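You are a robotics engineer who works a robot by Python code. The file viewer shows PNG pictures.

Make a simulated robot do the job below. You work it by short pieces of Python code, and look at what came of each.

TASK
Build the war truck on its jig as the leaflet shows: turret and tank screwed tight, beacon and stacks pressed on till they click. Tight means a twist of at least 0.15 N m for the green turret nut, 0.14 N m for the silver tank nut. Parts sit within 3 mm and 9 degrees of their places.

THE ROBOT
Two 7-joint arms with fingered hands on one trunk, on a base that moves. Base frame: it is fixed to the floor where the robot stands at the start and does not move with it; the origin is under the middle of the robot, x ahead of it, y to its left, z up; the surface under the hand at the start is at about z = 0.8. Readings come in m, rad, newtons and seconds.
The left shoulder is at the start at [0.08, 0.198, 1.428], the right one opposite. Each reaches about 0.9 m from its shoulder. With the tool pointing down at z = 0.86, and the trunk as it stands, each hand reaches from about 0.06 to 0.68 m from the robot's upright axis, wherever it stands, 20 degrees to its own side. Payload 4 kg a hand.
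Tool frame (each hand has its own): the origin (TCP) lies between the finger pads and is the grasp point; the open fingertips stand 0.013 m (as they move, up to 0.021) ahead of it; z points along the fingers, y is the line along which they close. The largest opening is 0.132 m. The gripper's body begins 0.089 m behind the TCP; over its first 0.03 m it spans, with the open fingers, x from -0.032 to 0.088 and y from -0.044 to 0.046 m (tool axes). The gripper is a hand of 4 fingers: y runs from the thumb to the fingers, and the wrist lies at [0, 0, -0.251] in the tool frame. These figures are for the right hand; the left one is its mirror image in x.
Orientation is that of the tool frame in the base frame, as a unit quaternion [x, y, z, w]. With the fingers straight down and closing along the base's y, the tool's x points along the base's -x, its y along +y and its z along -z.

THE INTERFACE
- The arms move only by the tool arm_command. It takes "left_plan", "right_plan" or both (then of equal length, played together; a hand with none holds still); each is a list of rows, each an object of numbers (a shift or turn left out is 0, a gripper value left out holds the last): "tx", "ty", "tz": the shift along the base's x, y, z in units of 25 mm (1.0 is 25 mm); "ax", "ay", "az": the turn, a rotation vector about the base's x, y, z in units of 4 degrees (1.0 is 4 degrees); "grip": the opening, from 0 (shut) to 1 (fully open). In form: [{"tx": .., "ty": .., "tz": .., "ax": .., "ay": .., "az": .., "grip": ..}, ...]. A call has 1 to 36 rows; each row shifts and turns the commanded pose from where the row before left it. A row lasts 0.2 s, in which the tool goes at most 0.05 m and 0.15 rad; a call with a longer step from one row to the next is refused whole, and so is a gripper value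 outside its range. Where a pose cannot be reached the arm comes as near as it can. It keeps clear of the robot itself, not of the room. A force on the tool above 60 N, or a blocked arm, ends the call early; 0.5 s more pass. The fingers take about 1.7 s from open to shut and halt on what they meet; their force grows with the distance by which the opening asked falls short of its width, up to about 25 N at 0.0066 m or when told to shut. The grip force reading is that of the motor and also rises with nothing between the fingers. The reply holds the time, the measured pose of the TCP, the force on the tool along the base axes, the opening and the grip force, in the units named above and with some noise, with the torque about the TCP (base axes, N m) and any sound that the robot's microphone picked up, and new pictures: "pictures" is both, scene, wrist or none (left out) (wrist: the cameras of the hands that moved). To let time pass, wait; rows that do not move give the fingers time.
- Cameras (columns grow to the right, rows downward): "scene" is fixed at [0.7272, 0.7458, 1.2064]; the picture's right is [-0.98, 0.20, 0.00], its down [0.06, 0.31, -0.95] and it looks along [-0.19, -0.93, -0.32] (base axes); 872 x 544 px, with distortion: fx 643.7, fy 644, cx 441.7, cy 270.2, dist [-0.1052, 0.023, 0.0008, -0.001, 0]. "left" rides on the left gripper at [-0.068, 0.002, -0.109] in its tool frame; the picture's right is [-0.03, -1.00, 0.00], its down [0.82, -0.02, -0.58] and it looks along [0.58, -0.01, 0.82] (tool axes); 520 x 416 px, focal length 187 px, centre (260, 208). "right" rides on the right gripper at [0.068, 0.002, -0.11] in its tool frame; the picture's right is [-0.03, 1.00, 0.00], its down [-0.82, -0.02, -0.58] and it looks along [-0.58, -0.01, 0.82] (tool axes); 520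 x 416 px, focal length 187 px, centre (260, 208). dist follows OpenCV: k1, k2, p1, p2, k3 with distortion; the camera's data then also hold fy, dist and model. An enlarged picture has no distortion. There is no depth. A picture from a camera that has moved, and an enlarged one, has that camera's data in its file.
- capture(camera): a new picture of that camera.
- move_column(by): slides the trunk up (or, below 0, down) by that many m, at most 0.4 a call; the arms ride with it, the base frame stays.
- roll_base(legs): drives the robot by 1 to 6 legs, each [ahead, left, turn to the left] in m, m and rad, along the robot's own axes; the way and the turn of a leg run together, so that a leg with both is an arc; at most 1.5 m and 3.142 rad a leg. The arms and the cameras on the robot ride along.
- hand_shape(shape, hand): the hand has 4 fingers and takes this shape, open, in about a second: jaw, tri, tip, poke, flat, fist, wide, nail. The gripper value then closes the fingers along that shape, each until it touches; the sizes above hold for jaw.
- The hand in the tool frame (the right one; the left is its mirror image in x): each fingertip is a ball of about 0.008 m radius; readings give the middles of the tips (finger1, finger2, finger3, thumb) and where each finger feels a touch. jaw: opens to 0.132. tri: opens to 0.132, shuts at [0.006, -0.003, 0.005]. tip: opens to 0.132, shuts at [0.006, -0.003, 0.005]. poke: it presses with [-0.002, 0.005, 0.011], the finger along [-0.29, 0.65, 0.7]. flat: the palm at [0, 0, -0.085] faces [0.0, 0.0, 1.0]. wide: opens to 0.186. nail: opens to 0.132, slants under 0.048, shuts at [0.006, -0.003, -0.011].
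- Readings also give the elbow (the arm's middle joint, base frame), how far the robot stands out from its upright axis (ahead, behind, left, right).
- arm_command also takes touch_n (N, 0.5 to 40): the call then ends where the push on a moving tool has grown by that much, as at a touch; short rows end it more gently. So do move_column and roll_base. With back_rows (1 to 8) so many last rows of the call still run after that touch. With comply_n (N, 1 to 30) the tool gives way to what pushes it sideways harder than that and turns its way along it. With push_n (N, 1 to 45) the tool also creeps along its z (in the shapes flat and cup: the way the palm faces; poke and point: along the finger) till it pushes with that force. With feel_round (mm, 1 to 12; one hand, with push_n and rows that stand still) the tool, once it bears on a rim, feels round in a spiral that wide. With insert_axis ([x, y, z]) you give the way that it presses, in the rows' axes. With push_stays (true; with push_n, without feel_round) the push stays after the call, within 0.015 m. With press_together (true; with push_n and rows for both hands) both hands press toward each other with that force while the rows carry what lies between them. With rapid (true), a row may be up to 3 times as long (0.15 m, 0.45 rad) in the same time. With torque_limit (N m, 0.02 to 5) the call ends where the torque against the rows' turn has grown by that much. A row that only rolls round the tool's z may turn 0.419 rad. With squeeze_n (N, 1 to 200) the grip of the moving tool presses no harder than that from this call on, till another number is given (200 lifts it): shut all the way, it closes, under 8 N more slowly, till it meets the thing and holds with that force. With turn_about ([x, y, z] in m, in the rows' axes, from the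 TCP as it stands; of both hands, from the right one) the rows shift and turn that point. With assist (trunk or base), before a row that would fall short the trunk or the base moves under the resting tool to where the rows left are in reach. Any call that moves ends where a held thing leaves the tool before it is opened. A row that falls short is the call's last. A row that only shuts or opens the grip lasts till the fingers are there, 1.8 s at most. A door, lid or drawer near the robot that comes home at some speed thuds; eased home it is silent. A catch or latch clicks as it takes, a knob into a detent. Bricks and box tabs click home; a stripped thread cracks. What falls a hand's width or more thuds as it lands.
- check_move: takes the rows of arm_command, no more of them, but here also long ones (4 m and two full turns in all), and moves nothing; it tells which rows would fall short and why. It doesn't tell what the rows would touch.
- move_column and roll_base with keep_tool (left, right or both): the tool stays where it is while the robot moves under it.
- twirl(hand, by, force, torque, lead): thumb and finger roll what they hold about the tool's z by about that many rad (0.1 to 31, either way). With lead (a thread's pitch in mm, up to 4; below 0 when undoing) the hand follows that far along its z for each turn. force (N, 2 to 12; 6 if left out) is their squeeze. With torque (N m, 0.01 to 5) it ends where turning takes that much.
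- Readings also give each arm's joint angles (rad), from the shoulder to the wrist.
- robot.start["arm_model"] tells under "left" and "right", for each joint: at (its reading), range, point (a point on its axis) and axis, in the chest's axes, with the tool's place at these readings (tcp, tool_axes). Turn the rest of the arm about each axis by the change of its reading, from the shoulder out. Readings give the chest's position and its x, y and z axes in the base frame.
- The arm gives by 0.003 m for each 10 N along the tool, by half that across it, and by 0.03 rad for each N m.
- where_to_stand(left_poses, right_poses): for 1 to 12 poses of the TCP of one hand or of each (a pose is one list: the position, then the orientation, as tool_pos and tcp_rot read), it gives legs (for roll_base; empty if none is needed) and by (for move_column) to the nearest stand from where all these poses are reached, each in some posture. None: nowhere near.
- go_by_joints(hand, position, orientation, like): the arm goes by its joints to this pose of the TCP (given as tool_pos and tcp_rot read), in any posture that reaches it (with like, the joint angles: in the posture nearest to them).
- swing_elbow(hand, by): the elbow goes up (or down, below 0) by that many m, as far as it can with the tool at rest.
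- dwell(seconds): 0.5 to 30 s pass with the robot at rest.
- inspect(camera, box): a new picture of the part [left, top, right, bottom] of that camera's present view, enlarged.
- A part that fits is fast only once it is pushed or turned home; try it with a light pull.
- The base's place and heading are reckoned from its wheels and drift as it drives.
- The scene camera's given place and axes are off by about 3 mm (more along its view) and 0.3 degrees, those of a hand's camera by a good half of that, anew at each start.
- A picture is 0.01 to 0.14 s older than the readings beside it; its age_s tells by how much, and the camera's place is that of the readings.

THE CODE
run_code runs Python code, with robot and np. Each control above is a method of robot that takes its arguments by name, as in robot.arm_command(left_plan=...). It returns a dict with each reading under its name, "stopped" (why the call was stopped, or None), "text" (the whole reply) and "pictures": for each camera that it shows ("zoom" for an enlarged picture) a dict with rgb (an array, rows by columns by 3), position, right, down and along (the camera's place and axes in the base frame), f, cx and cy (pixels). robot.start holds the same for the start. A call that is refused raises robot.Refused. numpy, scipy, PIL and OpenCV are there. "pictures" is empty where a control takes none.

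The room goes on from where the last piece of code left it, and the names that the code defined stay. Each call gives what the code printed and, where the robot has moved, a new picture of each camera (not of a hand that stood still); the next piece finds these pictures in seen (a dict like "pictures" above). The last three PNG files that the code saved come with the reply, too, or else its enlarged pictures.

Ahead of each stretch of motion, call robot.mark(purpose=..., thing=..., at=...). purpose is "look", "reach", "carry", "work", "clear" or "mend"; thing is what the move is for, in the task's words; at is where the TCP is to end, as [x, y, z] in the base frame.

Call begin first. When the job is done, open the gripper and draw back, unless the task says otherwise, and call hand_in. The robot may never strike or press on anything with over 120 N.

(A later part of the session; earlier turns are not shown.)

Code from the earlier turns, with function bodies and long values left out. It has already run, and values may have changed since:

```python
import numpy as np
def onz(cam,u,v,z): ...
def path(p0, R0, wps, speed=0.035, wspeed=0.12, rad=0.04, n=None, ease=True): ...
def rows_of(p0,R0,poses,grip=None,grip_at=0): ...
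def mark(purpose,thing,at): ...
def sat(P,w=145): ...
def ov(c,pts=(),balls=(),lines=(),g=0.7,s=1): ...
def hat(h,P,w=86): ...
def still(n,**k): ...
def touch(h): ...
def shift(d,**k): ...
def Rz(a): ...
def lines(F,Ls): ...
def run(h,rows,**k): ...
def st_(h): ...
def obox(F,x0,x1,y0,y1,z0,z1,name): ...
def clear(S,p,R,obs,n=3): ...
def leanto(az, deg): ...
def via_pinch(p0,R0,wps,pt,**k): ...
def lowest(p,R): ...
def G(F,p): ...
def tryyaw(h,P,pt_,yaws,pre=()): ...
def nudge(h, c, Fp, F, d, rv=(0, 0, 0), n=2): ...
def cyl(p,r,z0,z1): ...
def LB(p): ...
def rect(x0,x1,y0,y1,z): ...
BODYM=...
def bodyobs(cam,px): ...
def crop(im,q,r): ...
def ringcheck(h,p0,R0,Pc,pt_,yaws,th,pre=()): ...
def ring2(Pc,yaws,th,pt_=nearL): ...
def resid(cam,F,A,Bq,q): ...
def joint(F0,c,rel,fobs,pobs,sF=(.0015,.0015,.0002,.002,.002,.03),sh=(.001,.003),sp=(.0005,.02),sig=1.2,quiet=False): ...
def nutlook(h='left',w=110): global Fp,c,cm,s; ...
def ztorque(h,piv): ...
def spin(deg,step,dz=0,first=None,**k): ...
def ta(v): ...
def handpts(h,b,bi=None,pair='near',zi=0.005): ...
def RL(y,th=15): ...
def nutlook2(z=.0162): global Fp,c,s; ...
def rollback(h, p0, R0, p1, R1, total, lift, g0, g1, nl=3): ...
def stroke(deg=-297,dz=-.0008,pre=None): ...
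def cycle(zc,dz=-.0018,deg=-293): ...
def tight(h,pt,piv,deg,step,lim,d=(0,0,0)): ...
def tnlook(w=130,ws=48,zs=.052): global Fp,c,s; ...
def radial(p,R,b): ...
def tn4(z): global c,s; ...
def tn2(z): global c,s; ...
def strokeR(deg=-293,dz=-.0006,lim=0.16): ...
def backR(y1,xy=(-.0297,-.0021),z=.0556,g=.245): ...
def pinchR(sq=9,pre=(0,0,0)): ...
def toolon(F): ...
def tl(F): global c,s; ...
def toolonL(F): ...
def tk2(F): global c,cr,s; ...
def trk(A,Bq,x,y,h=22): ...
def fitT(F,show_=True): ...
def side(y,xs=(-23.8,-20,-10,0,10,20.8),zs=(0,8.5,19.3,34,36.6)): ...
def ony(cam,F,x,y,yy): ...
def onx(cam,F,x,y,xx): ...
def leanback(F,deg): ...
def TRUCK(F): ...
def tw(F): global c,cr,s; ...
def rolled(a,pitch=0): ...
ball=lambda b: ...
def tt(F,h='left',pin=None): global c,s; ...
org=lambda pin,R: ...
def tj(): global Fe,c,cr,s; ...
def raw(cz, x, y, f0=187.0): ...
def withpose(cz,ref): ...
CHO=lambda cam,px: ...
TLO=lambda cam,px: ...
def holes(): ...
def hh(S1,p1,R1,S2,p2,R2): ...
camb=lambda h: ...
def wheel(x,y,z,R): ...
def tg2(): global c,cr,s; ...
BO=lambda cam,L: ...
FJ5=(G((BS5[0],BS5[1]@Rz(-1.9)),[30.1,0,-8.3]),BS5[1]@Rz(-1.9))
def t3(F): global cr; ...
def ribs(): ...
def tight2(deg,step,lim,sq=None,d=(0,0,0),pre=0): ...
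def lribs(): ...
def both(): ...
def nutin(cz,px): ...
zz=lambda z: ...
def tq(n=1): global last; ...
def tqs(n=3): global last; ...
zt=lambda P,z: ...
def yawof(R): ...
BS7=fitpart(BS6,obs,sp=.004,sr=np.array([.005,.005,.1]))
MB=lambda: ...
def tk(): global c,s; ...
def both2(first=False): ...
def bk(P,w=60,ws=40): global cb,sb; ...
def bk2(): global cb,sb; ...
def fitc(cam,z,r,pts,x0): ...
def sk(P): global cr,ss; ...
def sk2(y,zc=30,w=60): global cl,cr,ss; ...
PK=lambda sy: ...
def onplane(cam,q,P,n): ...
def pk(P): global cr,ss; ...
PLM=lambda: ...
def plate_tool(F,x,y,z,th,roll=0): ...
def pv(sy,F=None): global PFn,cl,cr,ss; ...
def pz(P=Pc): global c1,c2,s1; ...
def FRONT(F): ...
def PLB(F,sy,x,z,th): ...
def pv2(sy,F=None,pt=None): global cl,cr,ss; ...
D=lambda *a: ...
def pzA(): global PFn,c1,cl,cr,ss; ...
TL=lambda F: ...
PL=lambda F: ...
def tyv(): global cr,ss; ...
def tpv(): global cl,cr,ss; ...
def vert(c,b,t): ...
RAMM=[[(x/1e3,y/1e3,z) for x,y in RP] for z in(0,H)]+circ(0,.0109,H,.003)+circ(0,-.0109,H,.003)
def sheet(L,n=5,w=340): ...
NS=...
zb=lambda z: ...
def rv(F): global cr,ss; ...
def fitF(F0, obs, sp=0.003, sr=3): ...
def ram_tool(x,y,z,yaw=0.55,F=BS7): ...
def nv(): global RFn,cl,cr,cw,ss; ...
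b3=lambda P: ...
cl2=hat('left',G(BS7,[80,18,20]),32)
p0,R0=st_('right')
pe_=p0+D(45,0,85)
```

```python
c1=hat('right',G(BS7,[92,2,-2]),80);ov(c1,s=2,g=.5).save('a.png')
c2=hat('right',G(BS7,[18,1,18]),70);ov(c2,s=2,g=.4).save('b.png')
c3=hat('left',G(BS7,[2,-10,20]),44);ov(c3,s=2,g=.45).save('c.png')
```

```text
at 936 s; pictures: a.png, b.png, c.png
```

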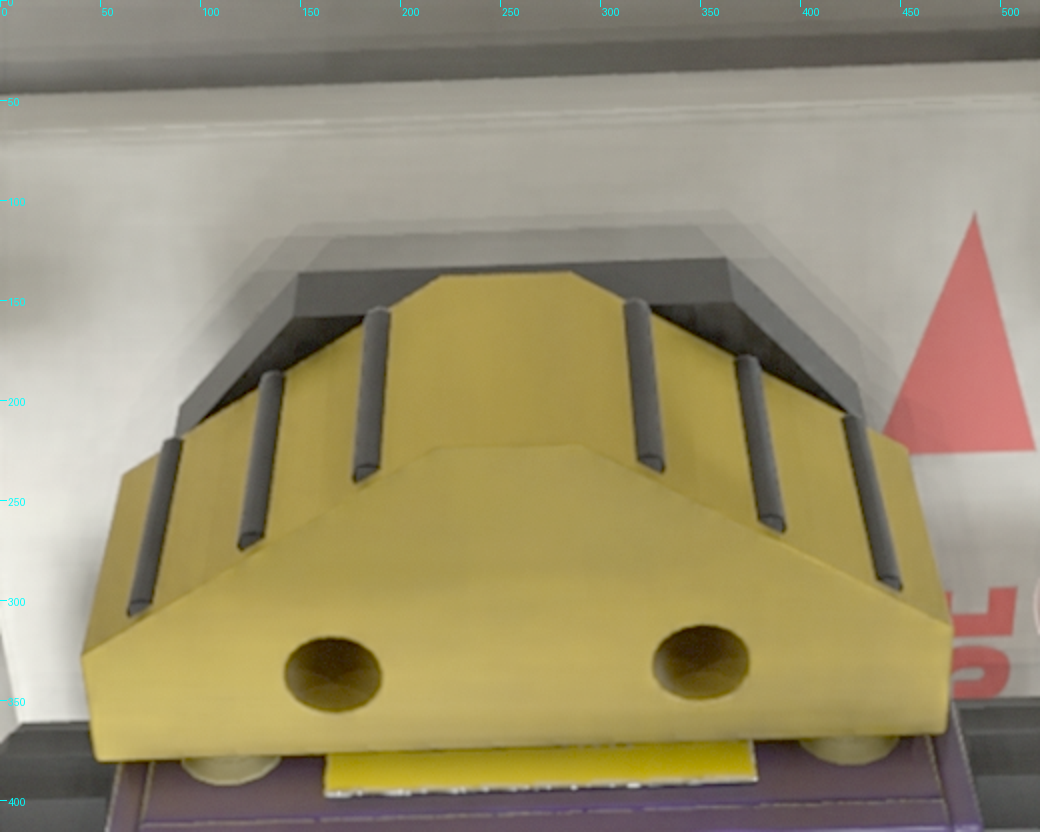

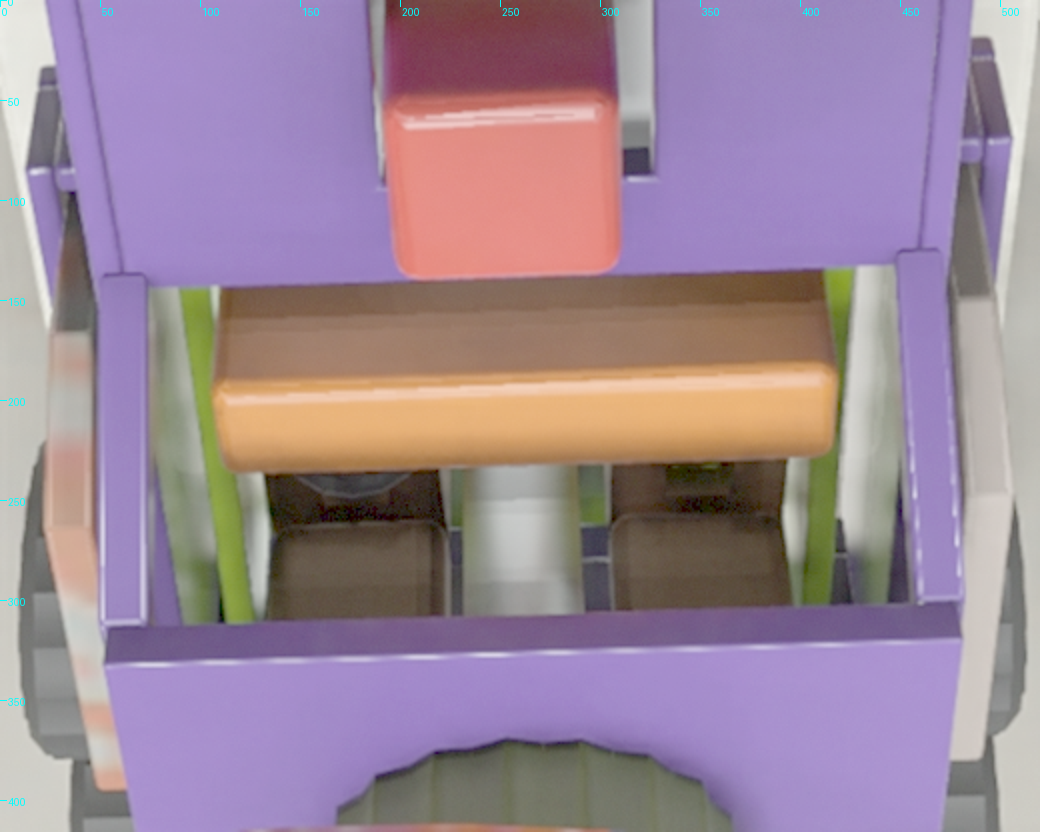

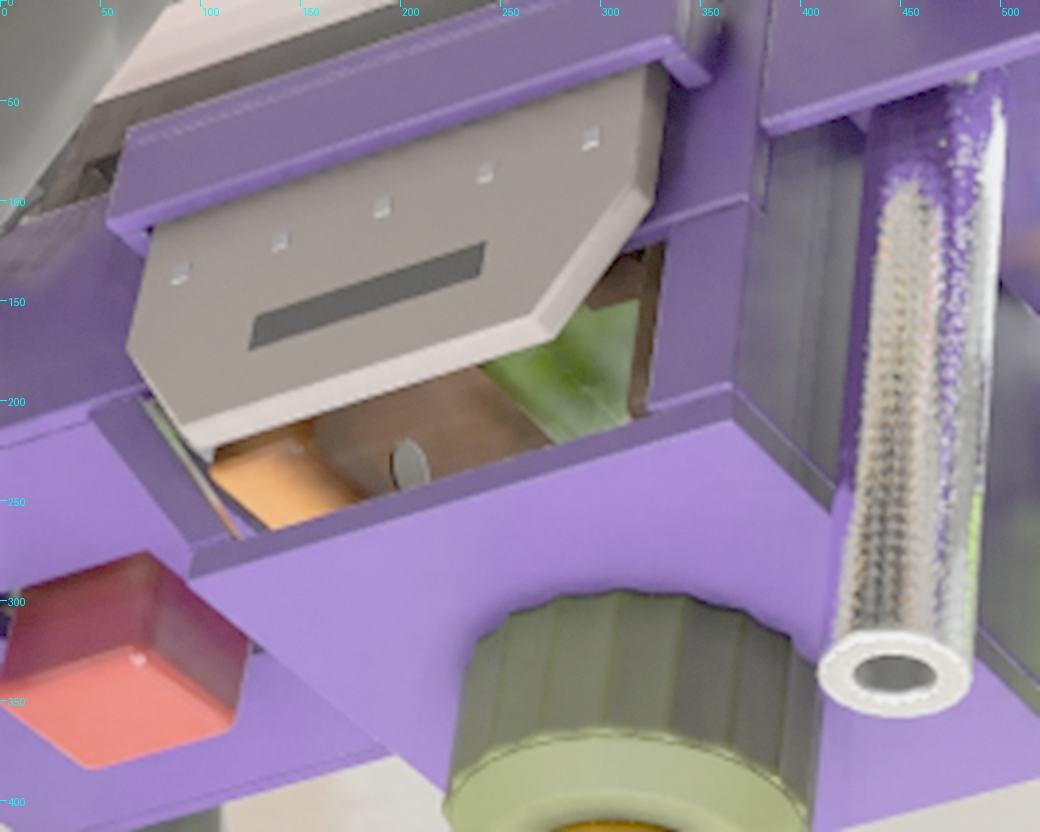

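```python
p0,R0=st_('right')
pe_=p0+D(85,-20,95)
ps=path(p0,R0,[(p0+D(8,0,35),R0),(pe_,R0)],speed=0.022,rad=0.025)
mark('clear','yellow ram',pe_)
run('right',rows_of(p0,R0,ps,grip=0.8,grip_at=2)+still(1))
c1=hat('right',G(BS7,[10,1,12]),130);ov(c1,s=2,g=.6).save('a.png')
s1=sat(G(BS7,[-10,0,15]),110);ov(s1,s=2,g=.6).save('b.png')
c3=hat('left',G(BS7,[-15,-10,10]),150);ov(c3,s=2,g=.6).save('c.png')
```

```text
t 938.2 stopped: None
right [ 0.571  -0.1523  0.9627] yaw,pitch,roll [90.5  0.5 -0.4] F [ 0.4 -0.2  0.5] M [ 0.   -0.01  0.01] w 0.1027 gf 0.0 q [-0.02 -0.62  1.31  1.32  1.96  2.73 -1.16]
["right joints allow a turn about the tool's z of: [4.189, -2.094]"]
at 938 s; pictures: scene, right, a.png, b.png, c.png
```

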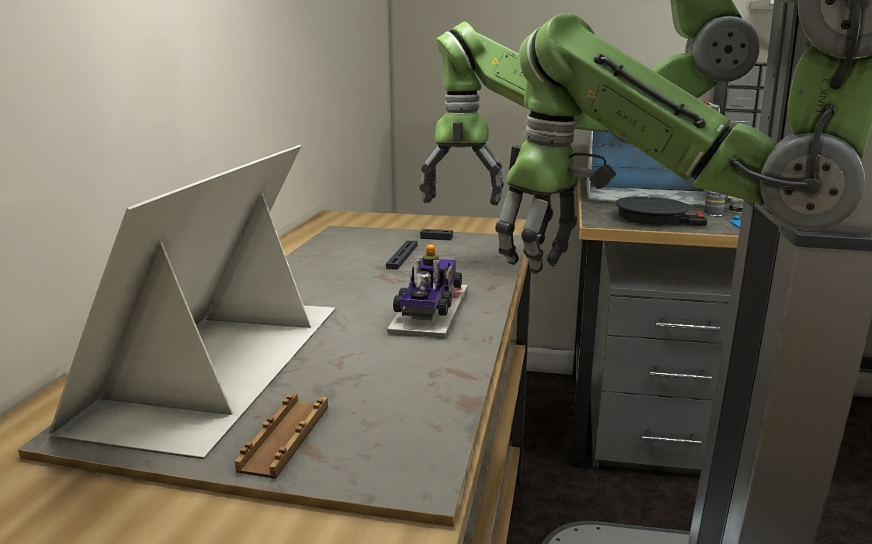

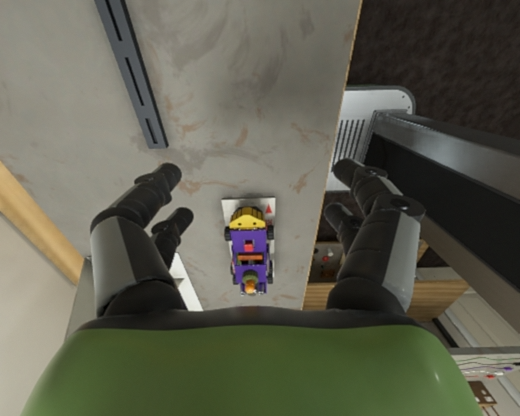

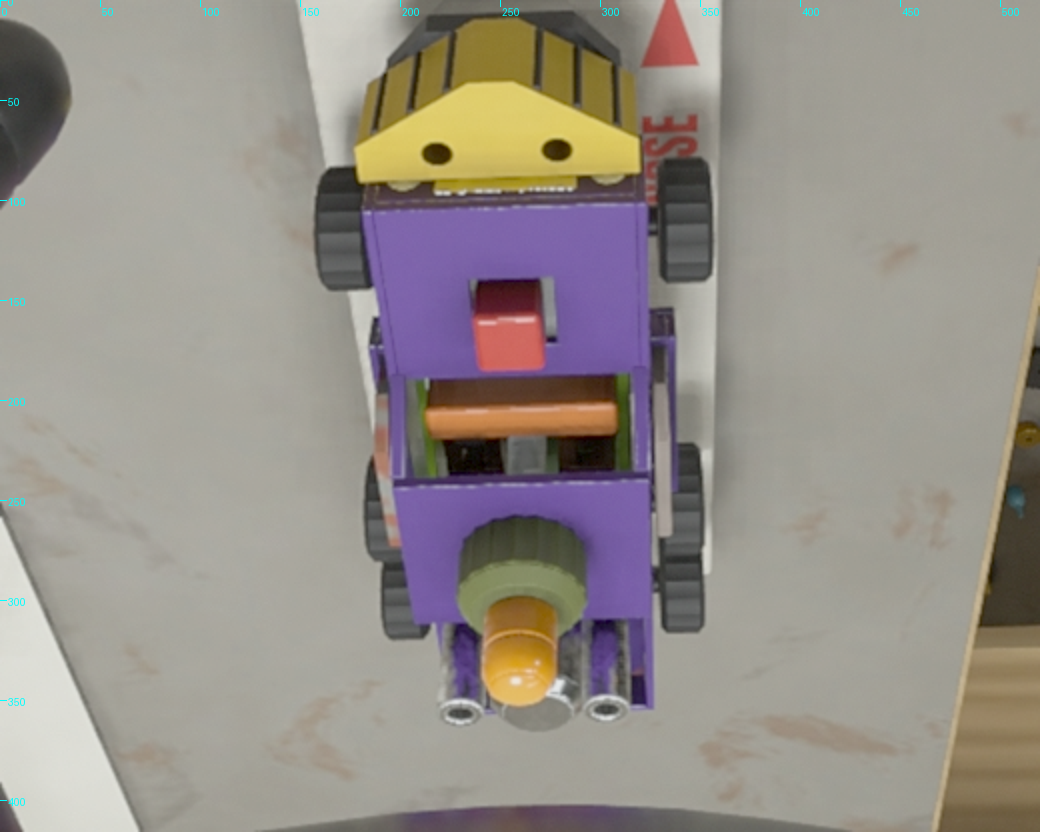

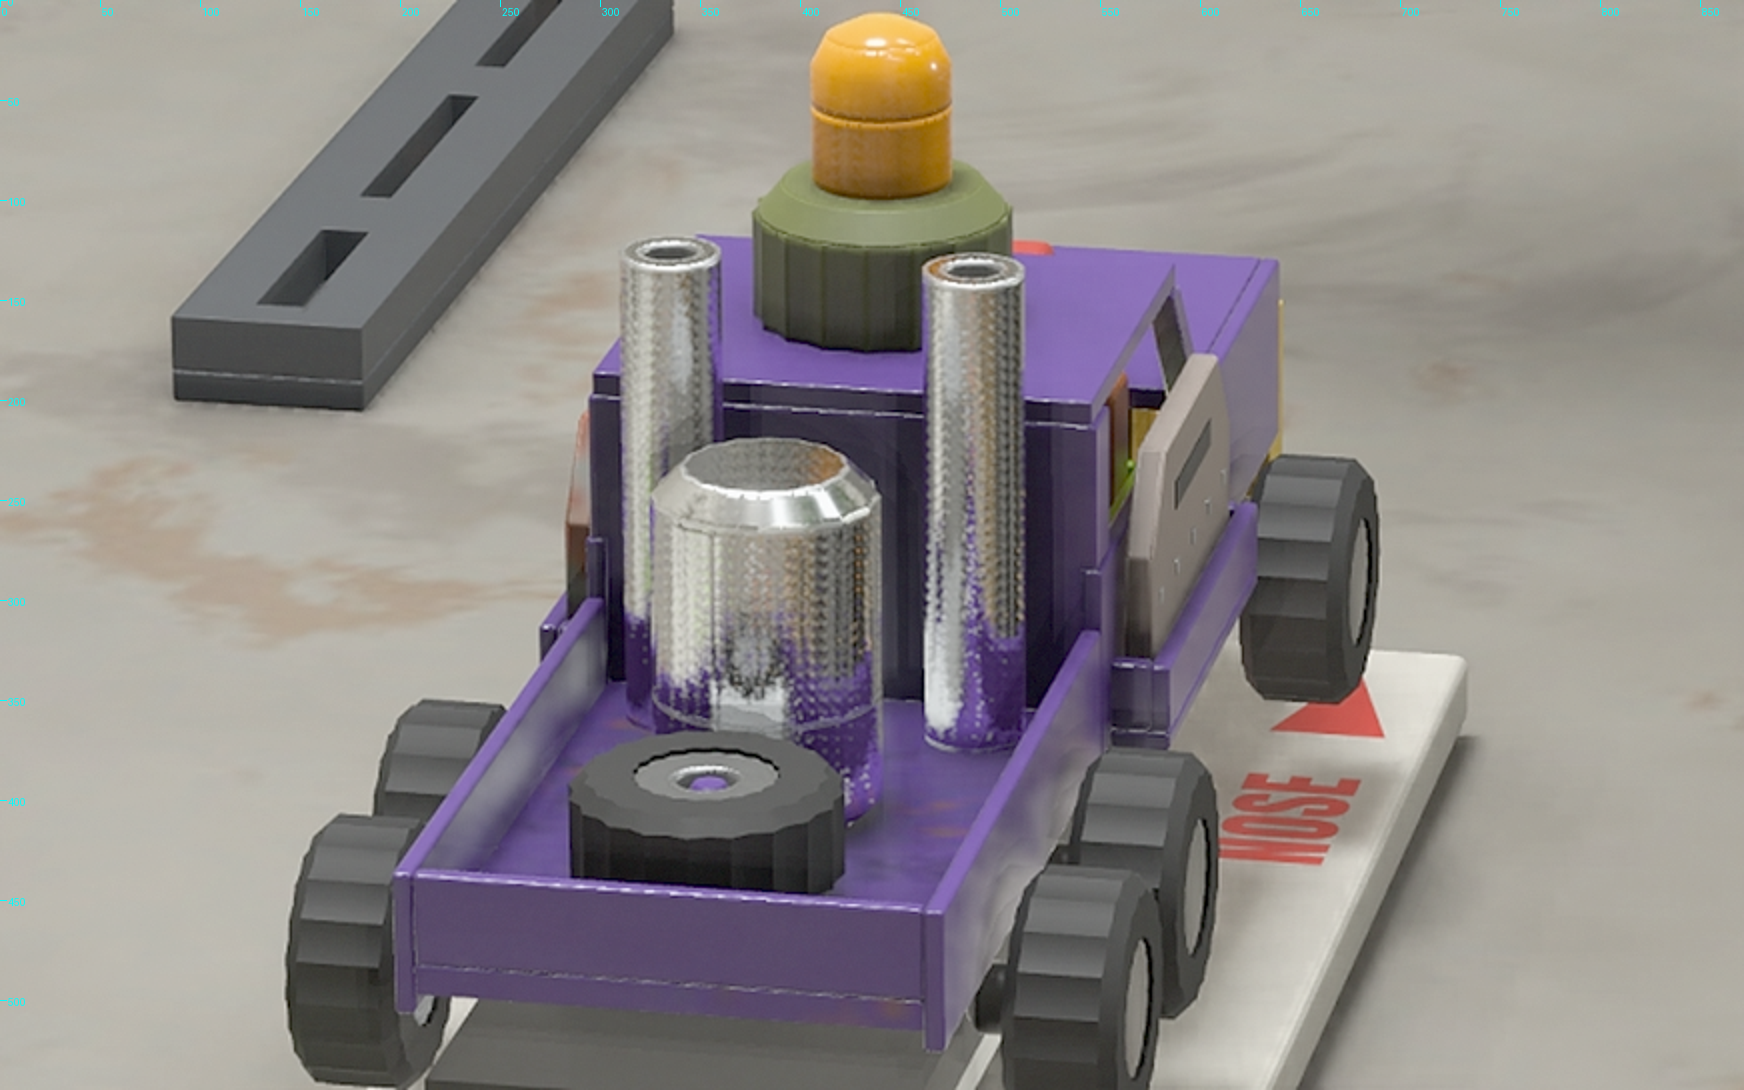

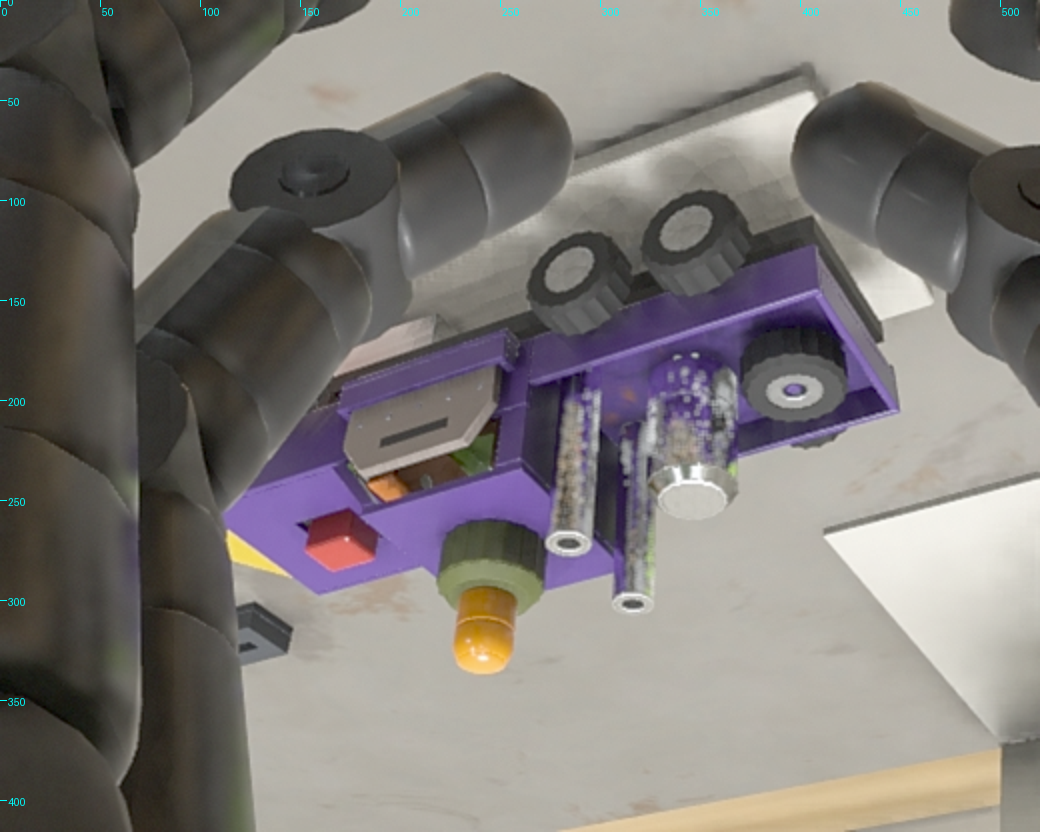

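```python
WL=[]
for x in(49.8,):
    for y in(29,39,-29,-39): WL.append([(x/1e3+.0128*np.cos(t),y/1e3,-.0055+.0128*np.sin(t)) for t in np.linspace(0,6.283,25)])
c1=hat('right',G(BS7,[70,1,2]),62)
Fr=(G(BS7,[83.6,2.0,-8.3]),BS7[1]@Rz(.55))
ov(c1,s=2,g=.55,lines=lines(BS7,WL+BODYM[1:2])+lines(Fr,RAMM)).save('a.png')
s1=sat(G(BS7,[-70,0,-10]),62);ov(s1,s=2,g=.55).save('b.png')
c3=hat('left',G(BS7,[-60,-25,-8]),90);ov(c3,s=2,g=.5).save('c.png')
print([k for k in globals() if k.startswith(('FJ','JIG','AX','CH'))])
```

```text
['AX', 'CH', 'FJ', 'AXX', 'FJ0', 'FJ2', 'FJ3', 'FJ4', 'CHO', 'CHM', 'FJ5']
at 938 s; pictures: a.png, b.png, c.png
```

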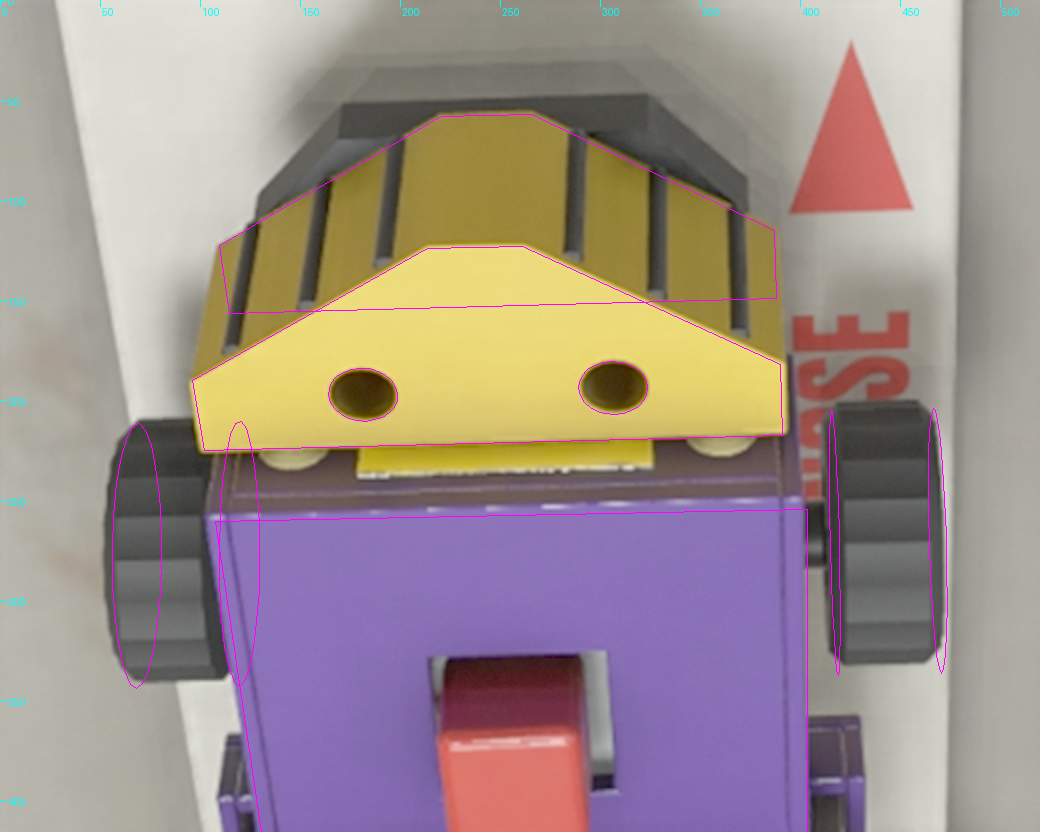

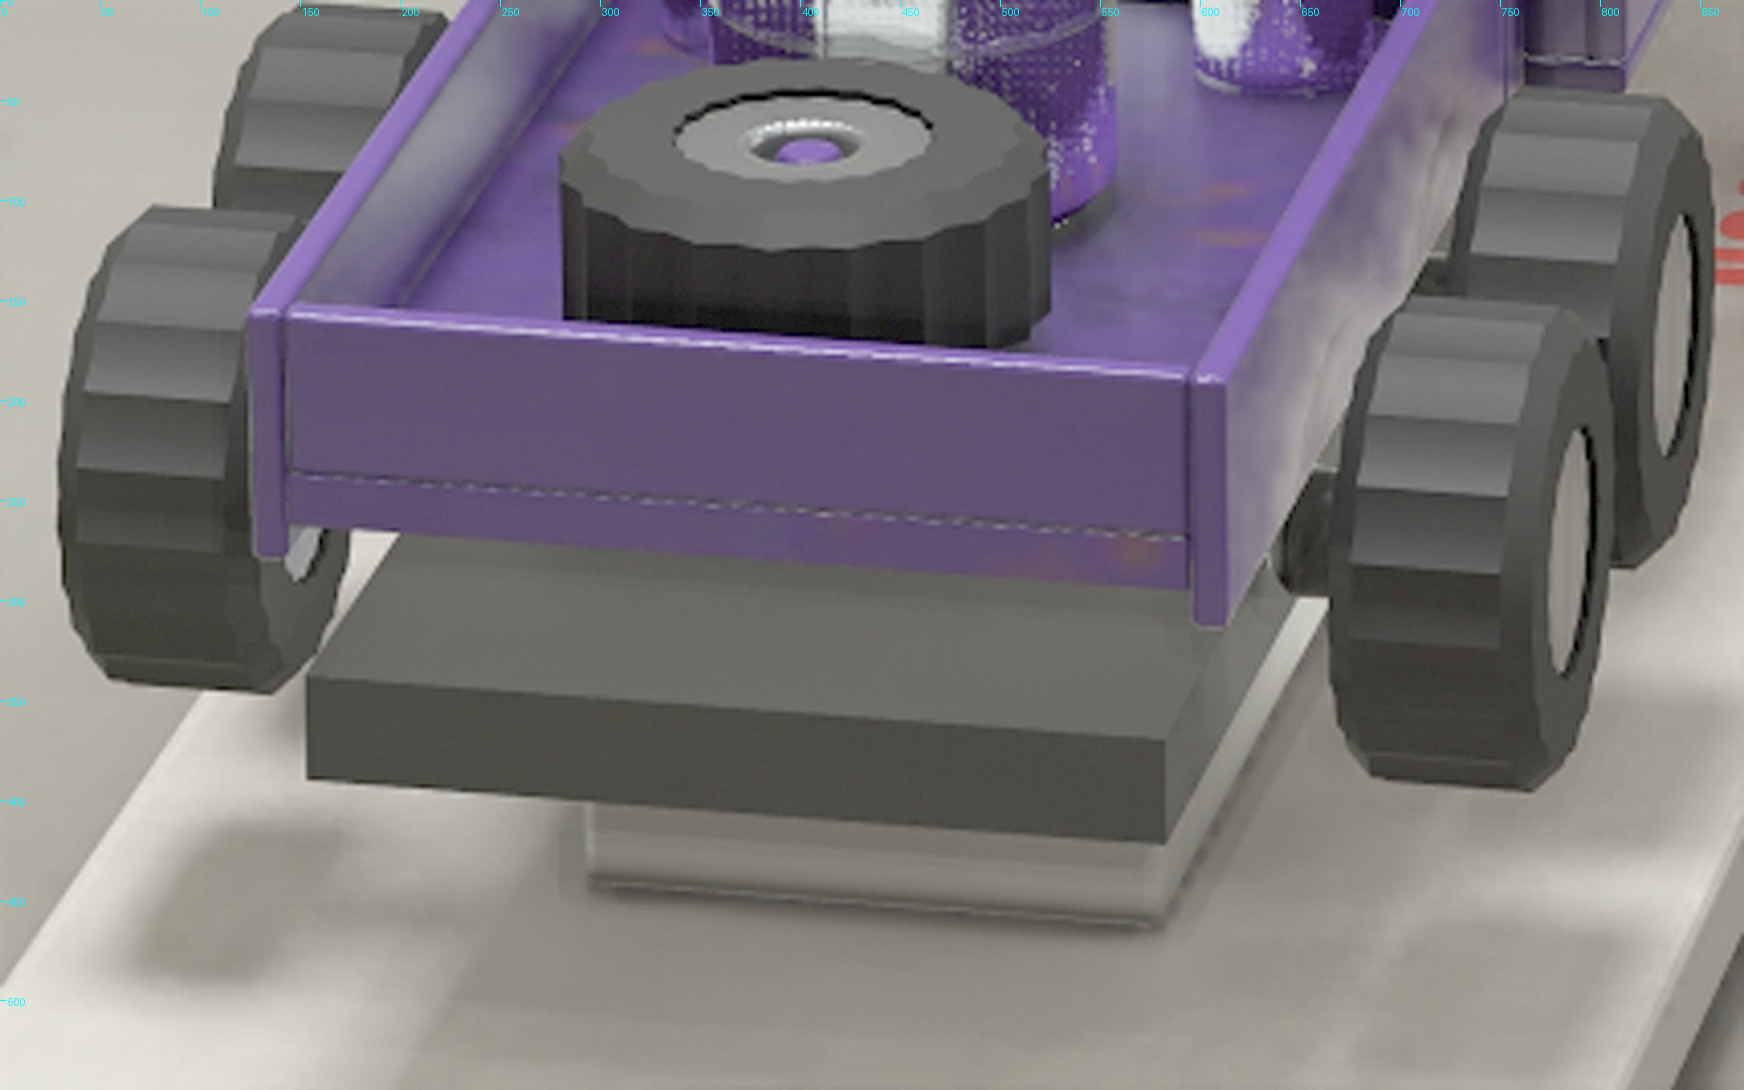

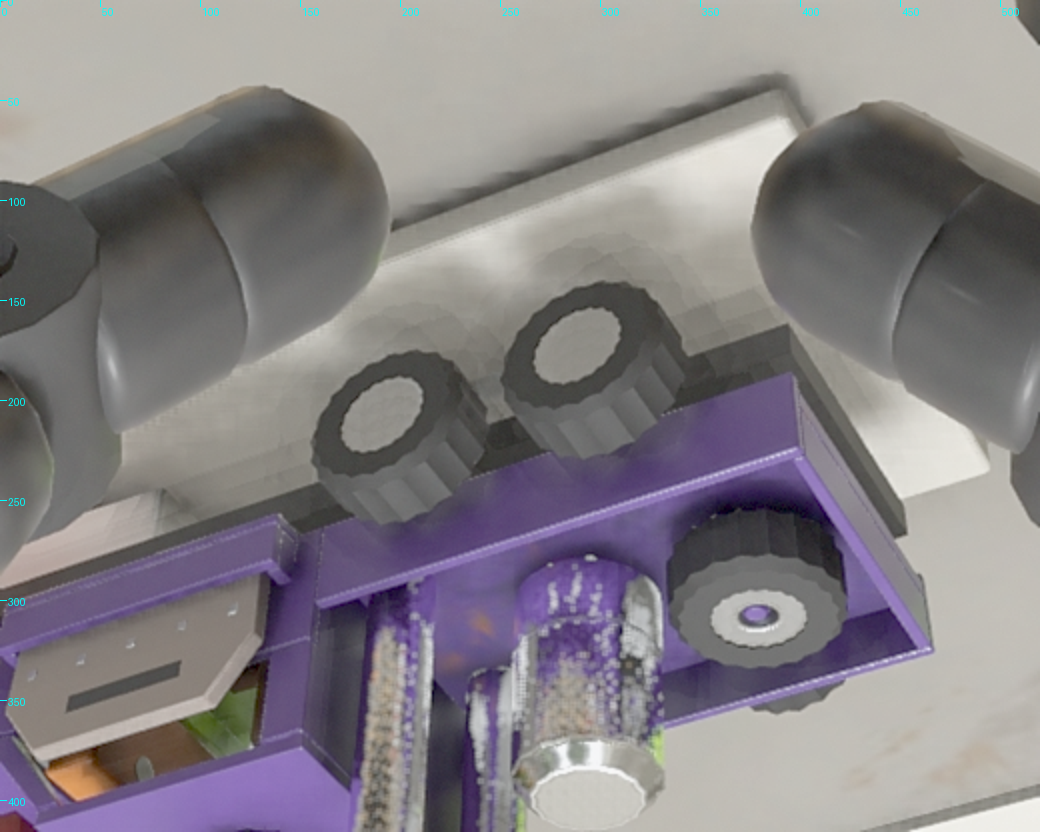

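```python
ZJ=0.8226
a=[b3(onz(c1,x/2,y/2,ZJ)) for x,y in((76,100),(130,400),(962,100),(955,500))];print('jig sides front',a)
a=[b3(onz(c1,x/2,y/2,zb(-8.3))) for x,y in((340,139),(649,128))];print('chassis nose',a)
a=[b3(onz(s1,x/2,y/2,ZJ)) for x,y in((587,885),(1160,927),(0,985),(200,693))];print('rear block foot / jig side',a)
a=[b3(onz(s1,x/2,y/2,G(BS7,[-100,0,-8.3])[2])) for x,y in((306,676),(1166,741))];print('chassis tail',a)
print('jig nose end',[b3(onz(NS,x/2,y/2,ZJ)) for x,y in((100,200),(800,30))],'jig tail corner',b3(onz(c3,790/2,113/2,ZJ)),b3(onz(c3,990/2,466/2,ZJ)))
print(FJ5, CHO if not callable(CHO) else '')
```

```text
jig sides front [array([ 86. ,  44.3, -31.5]), array([ 47.8,  43.7, -31.3]), array([ 83.6, -42.4, -31.9]), array([ 31.3, -43.1, -31.7])]
chassis nose [array([97.2, 15.4, -8.3]), array([ 97.6, -12.3,  -8.4])]
rear block foot / jig side [array([-68.7,  16.6, -30.9]), array([-68.2, -14.8, -31.1]), array([-88.1,  43.9, -30.7]), array([-46.8,  44.3, -30.9])]
chassis tail [array([-96. ,  24.3,  -8.2]), array([-95.7, -21.6,  -8.4])]
jig nose end [array([ 97.5,  30.3, -31.6]), array([ 98. , -25.5, -31.9])] jig tail corner [-109.1  -45.3  -31.1] [-109.4   40.   -30.6]
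(array([0.5886, 0.0049, 0.8458]), array([[-0.0035,  1.    ,  0.    ],
       [-1.    , -0.0035,  0.    ],
       [ 0.    ,  0.    ,  1.    ]]))
at 938 s; pictures: none, as the robot has not moved
```

Request:
hand_in()

```text
Handed in.
```

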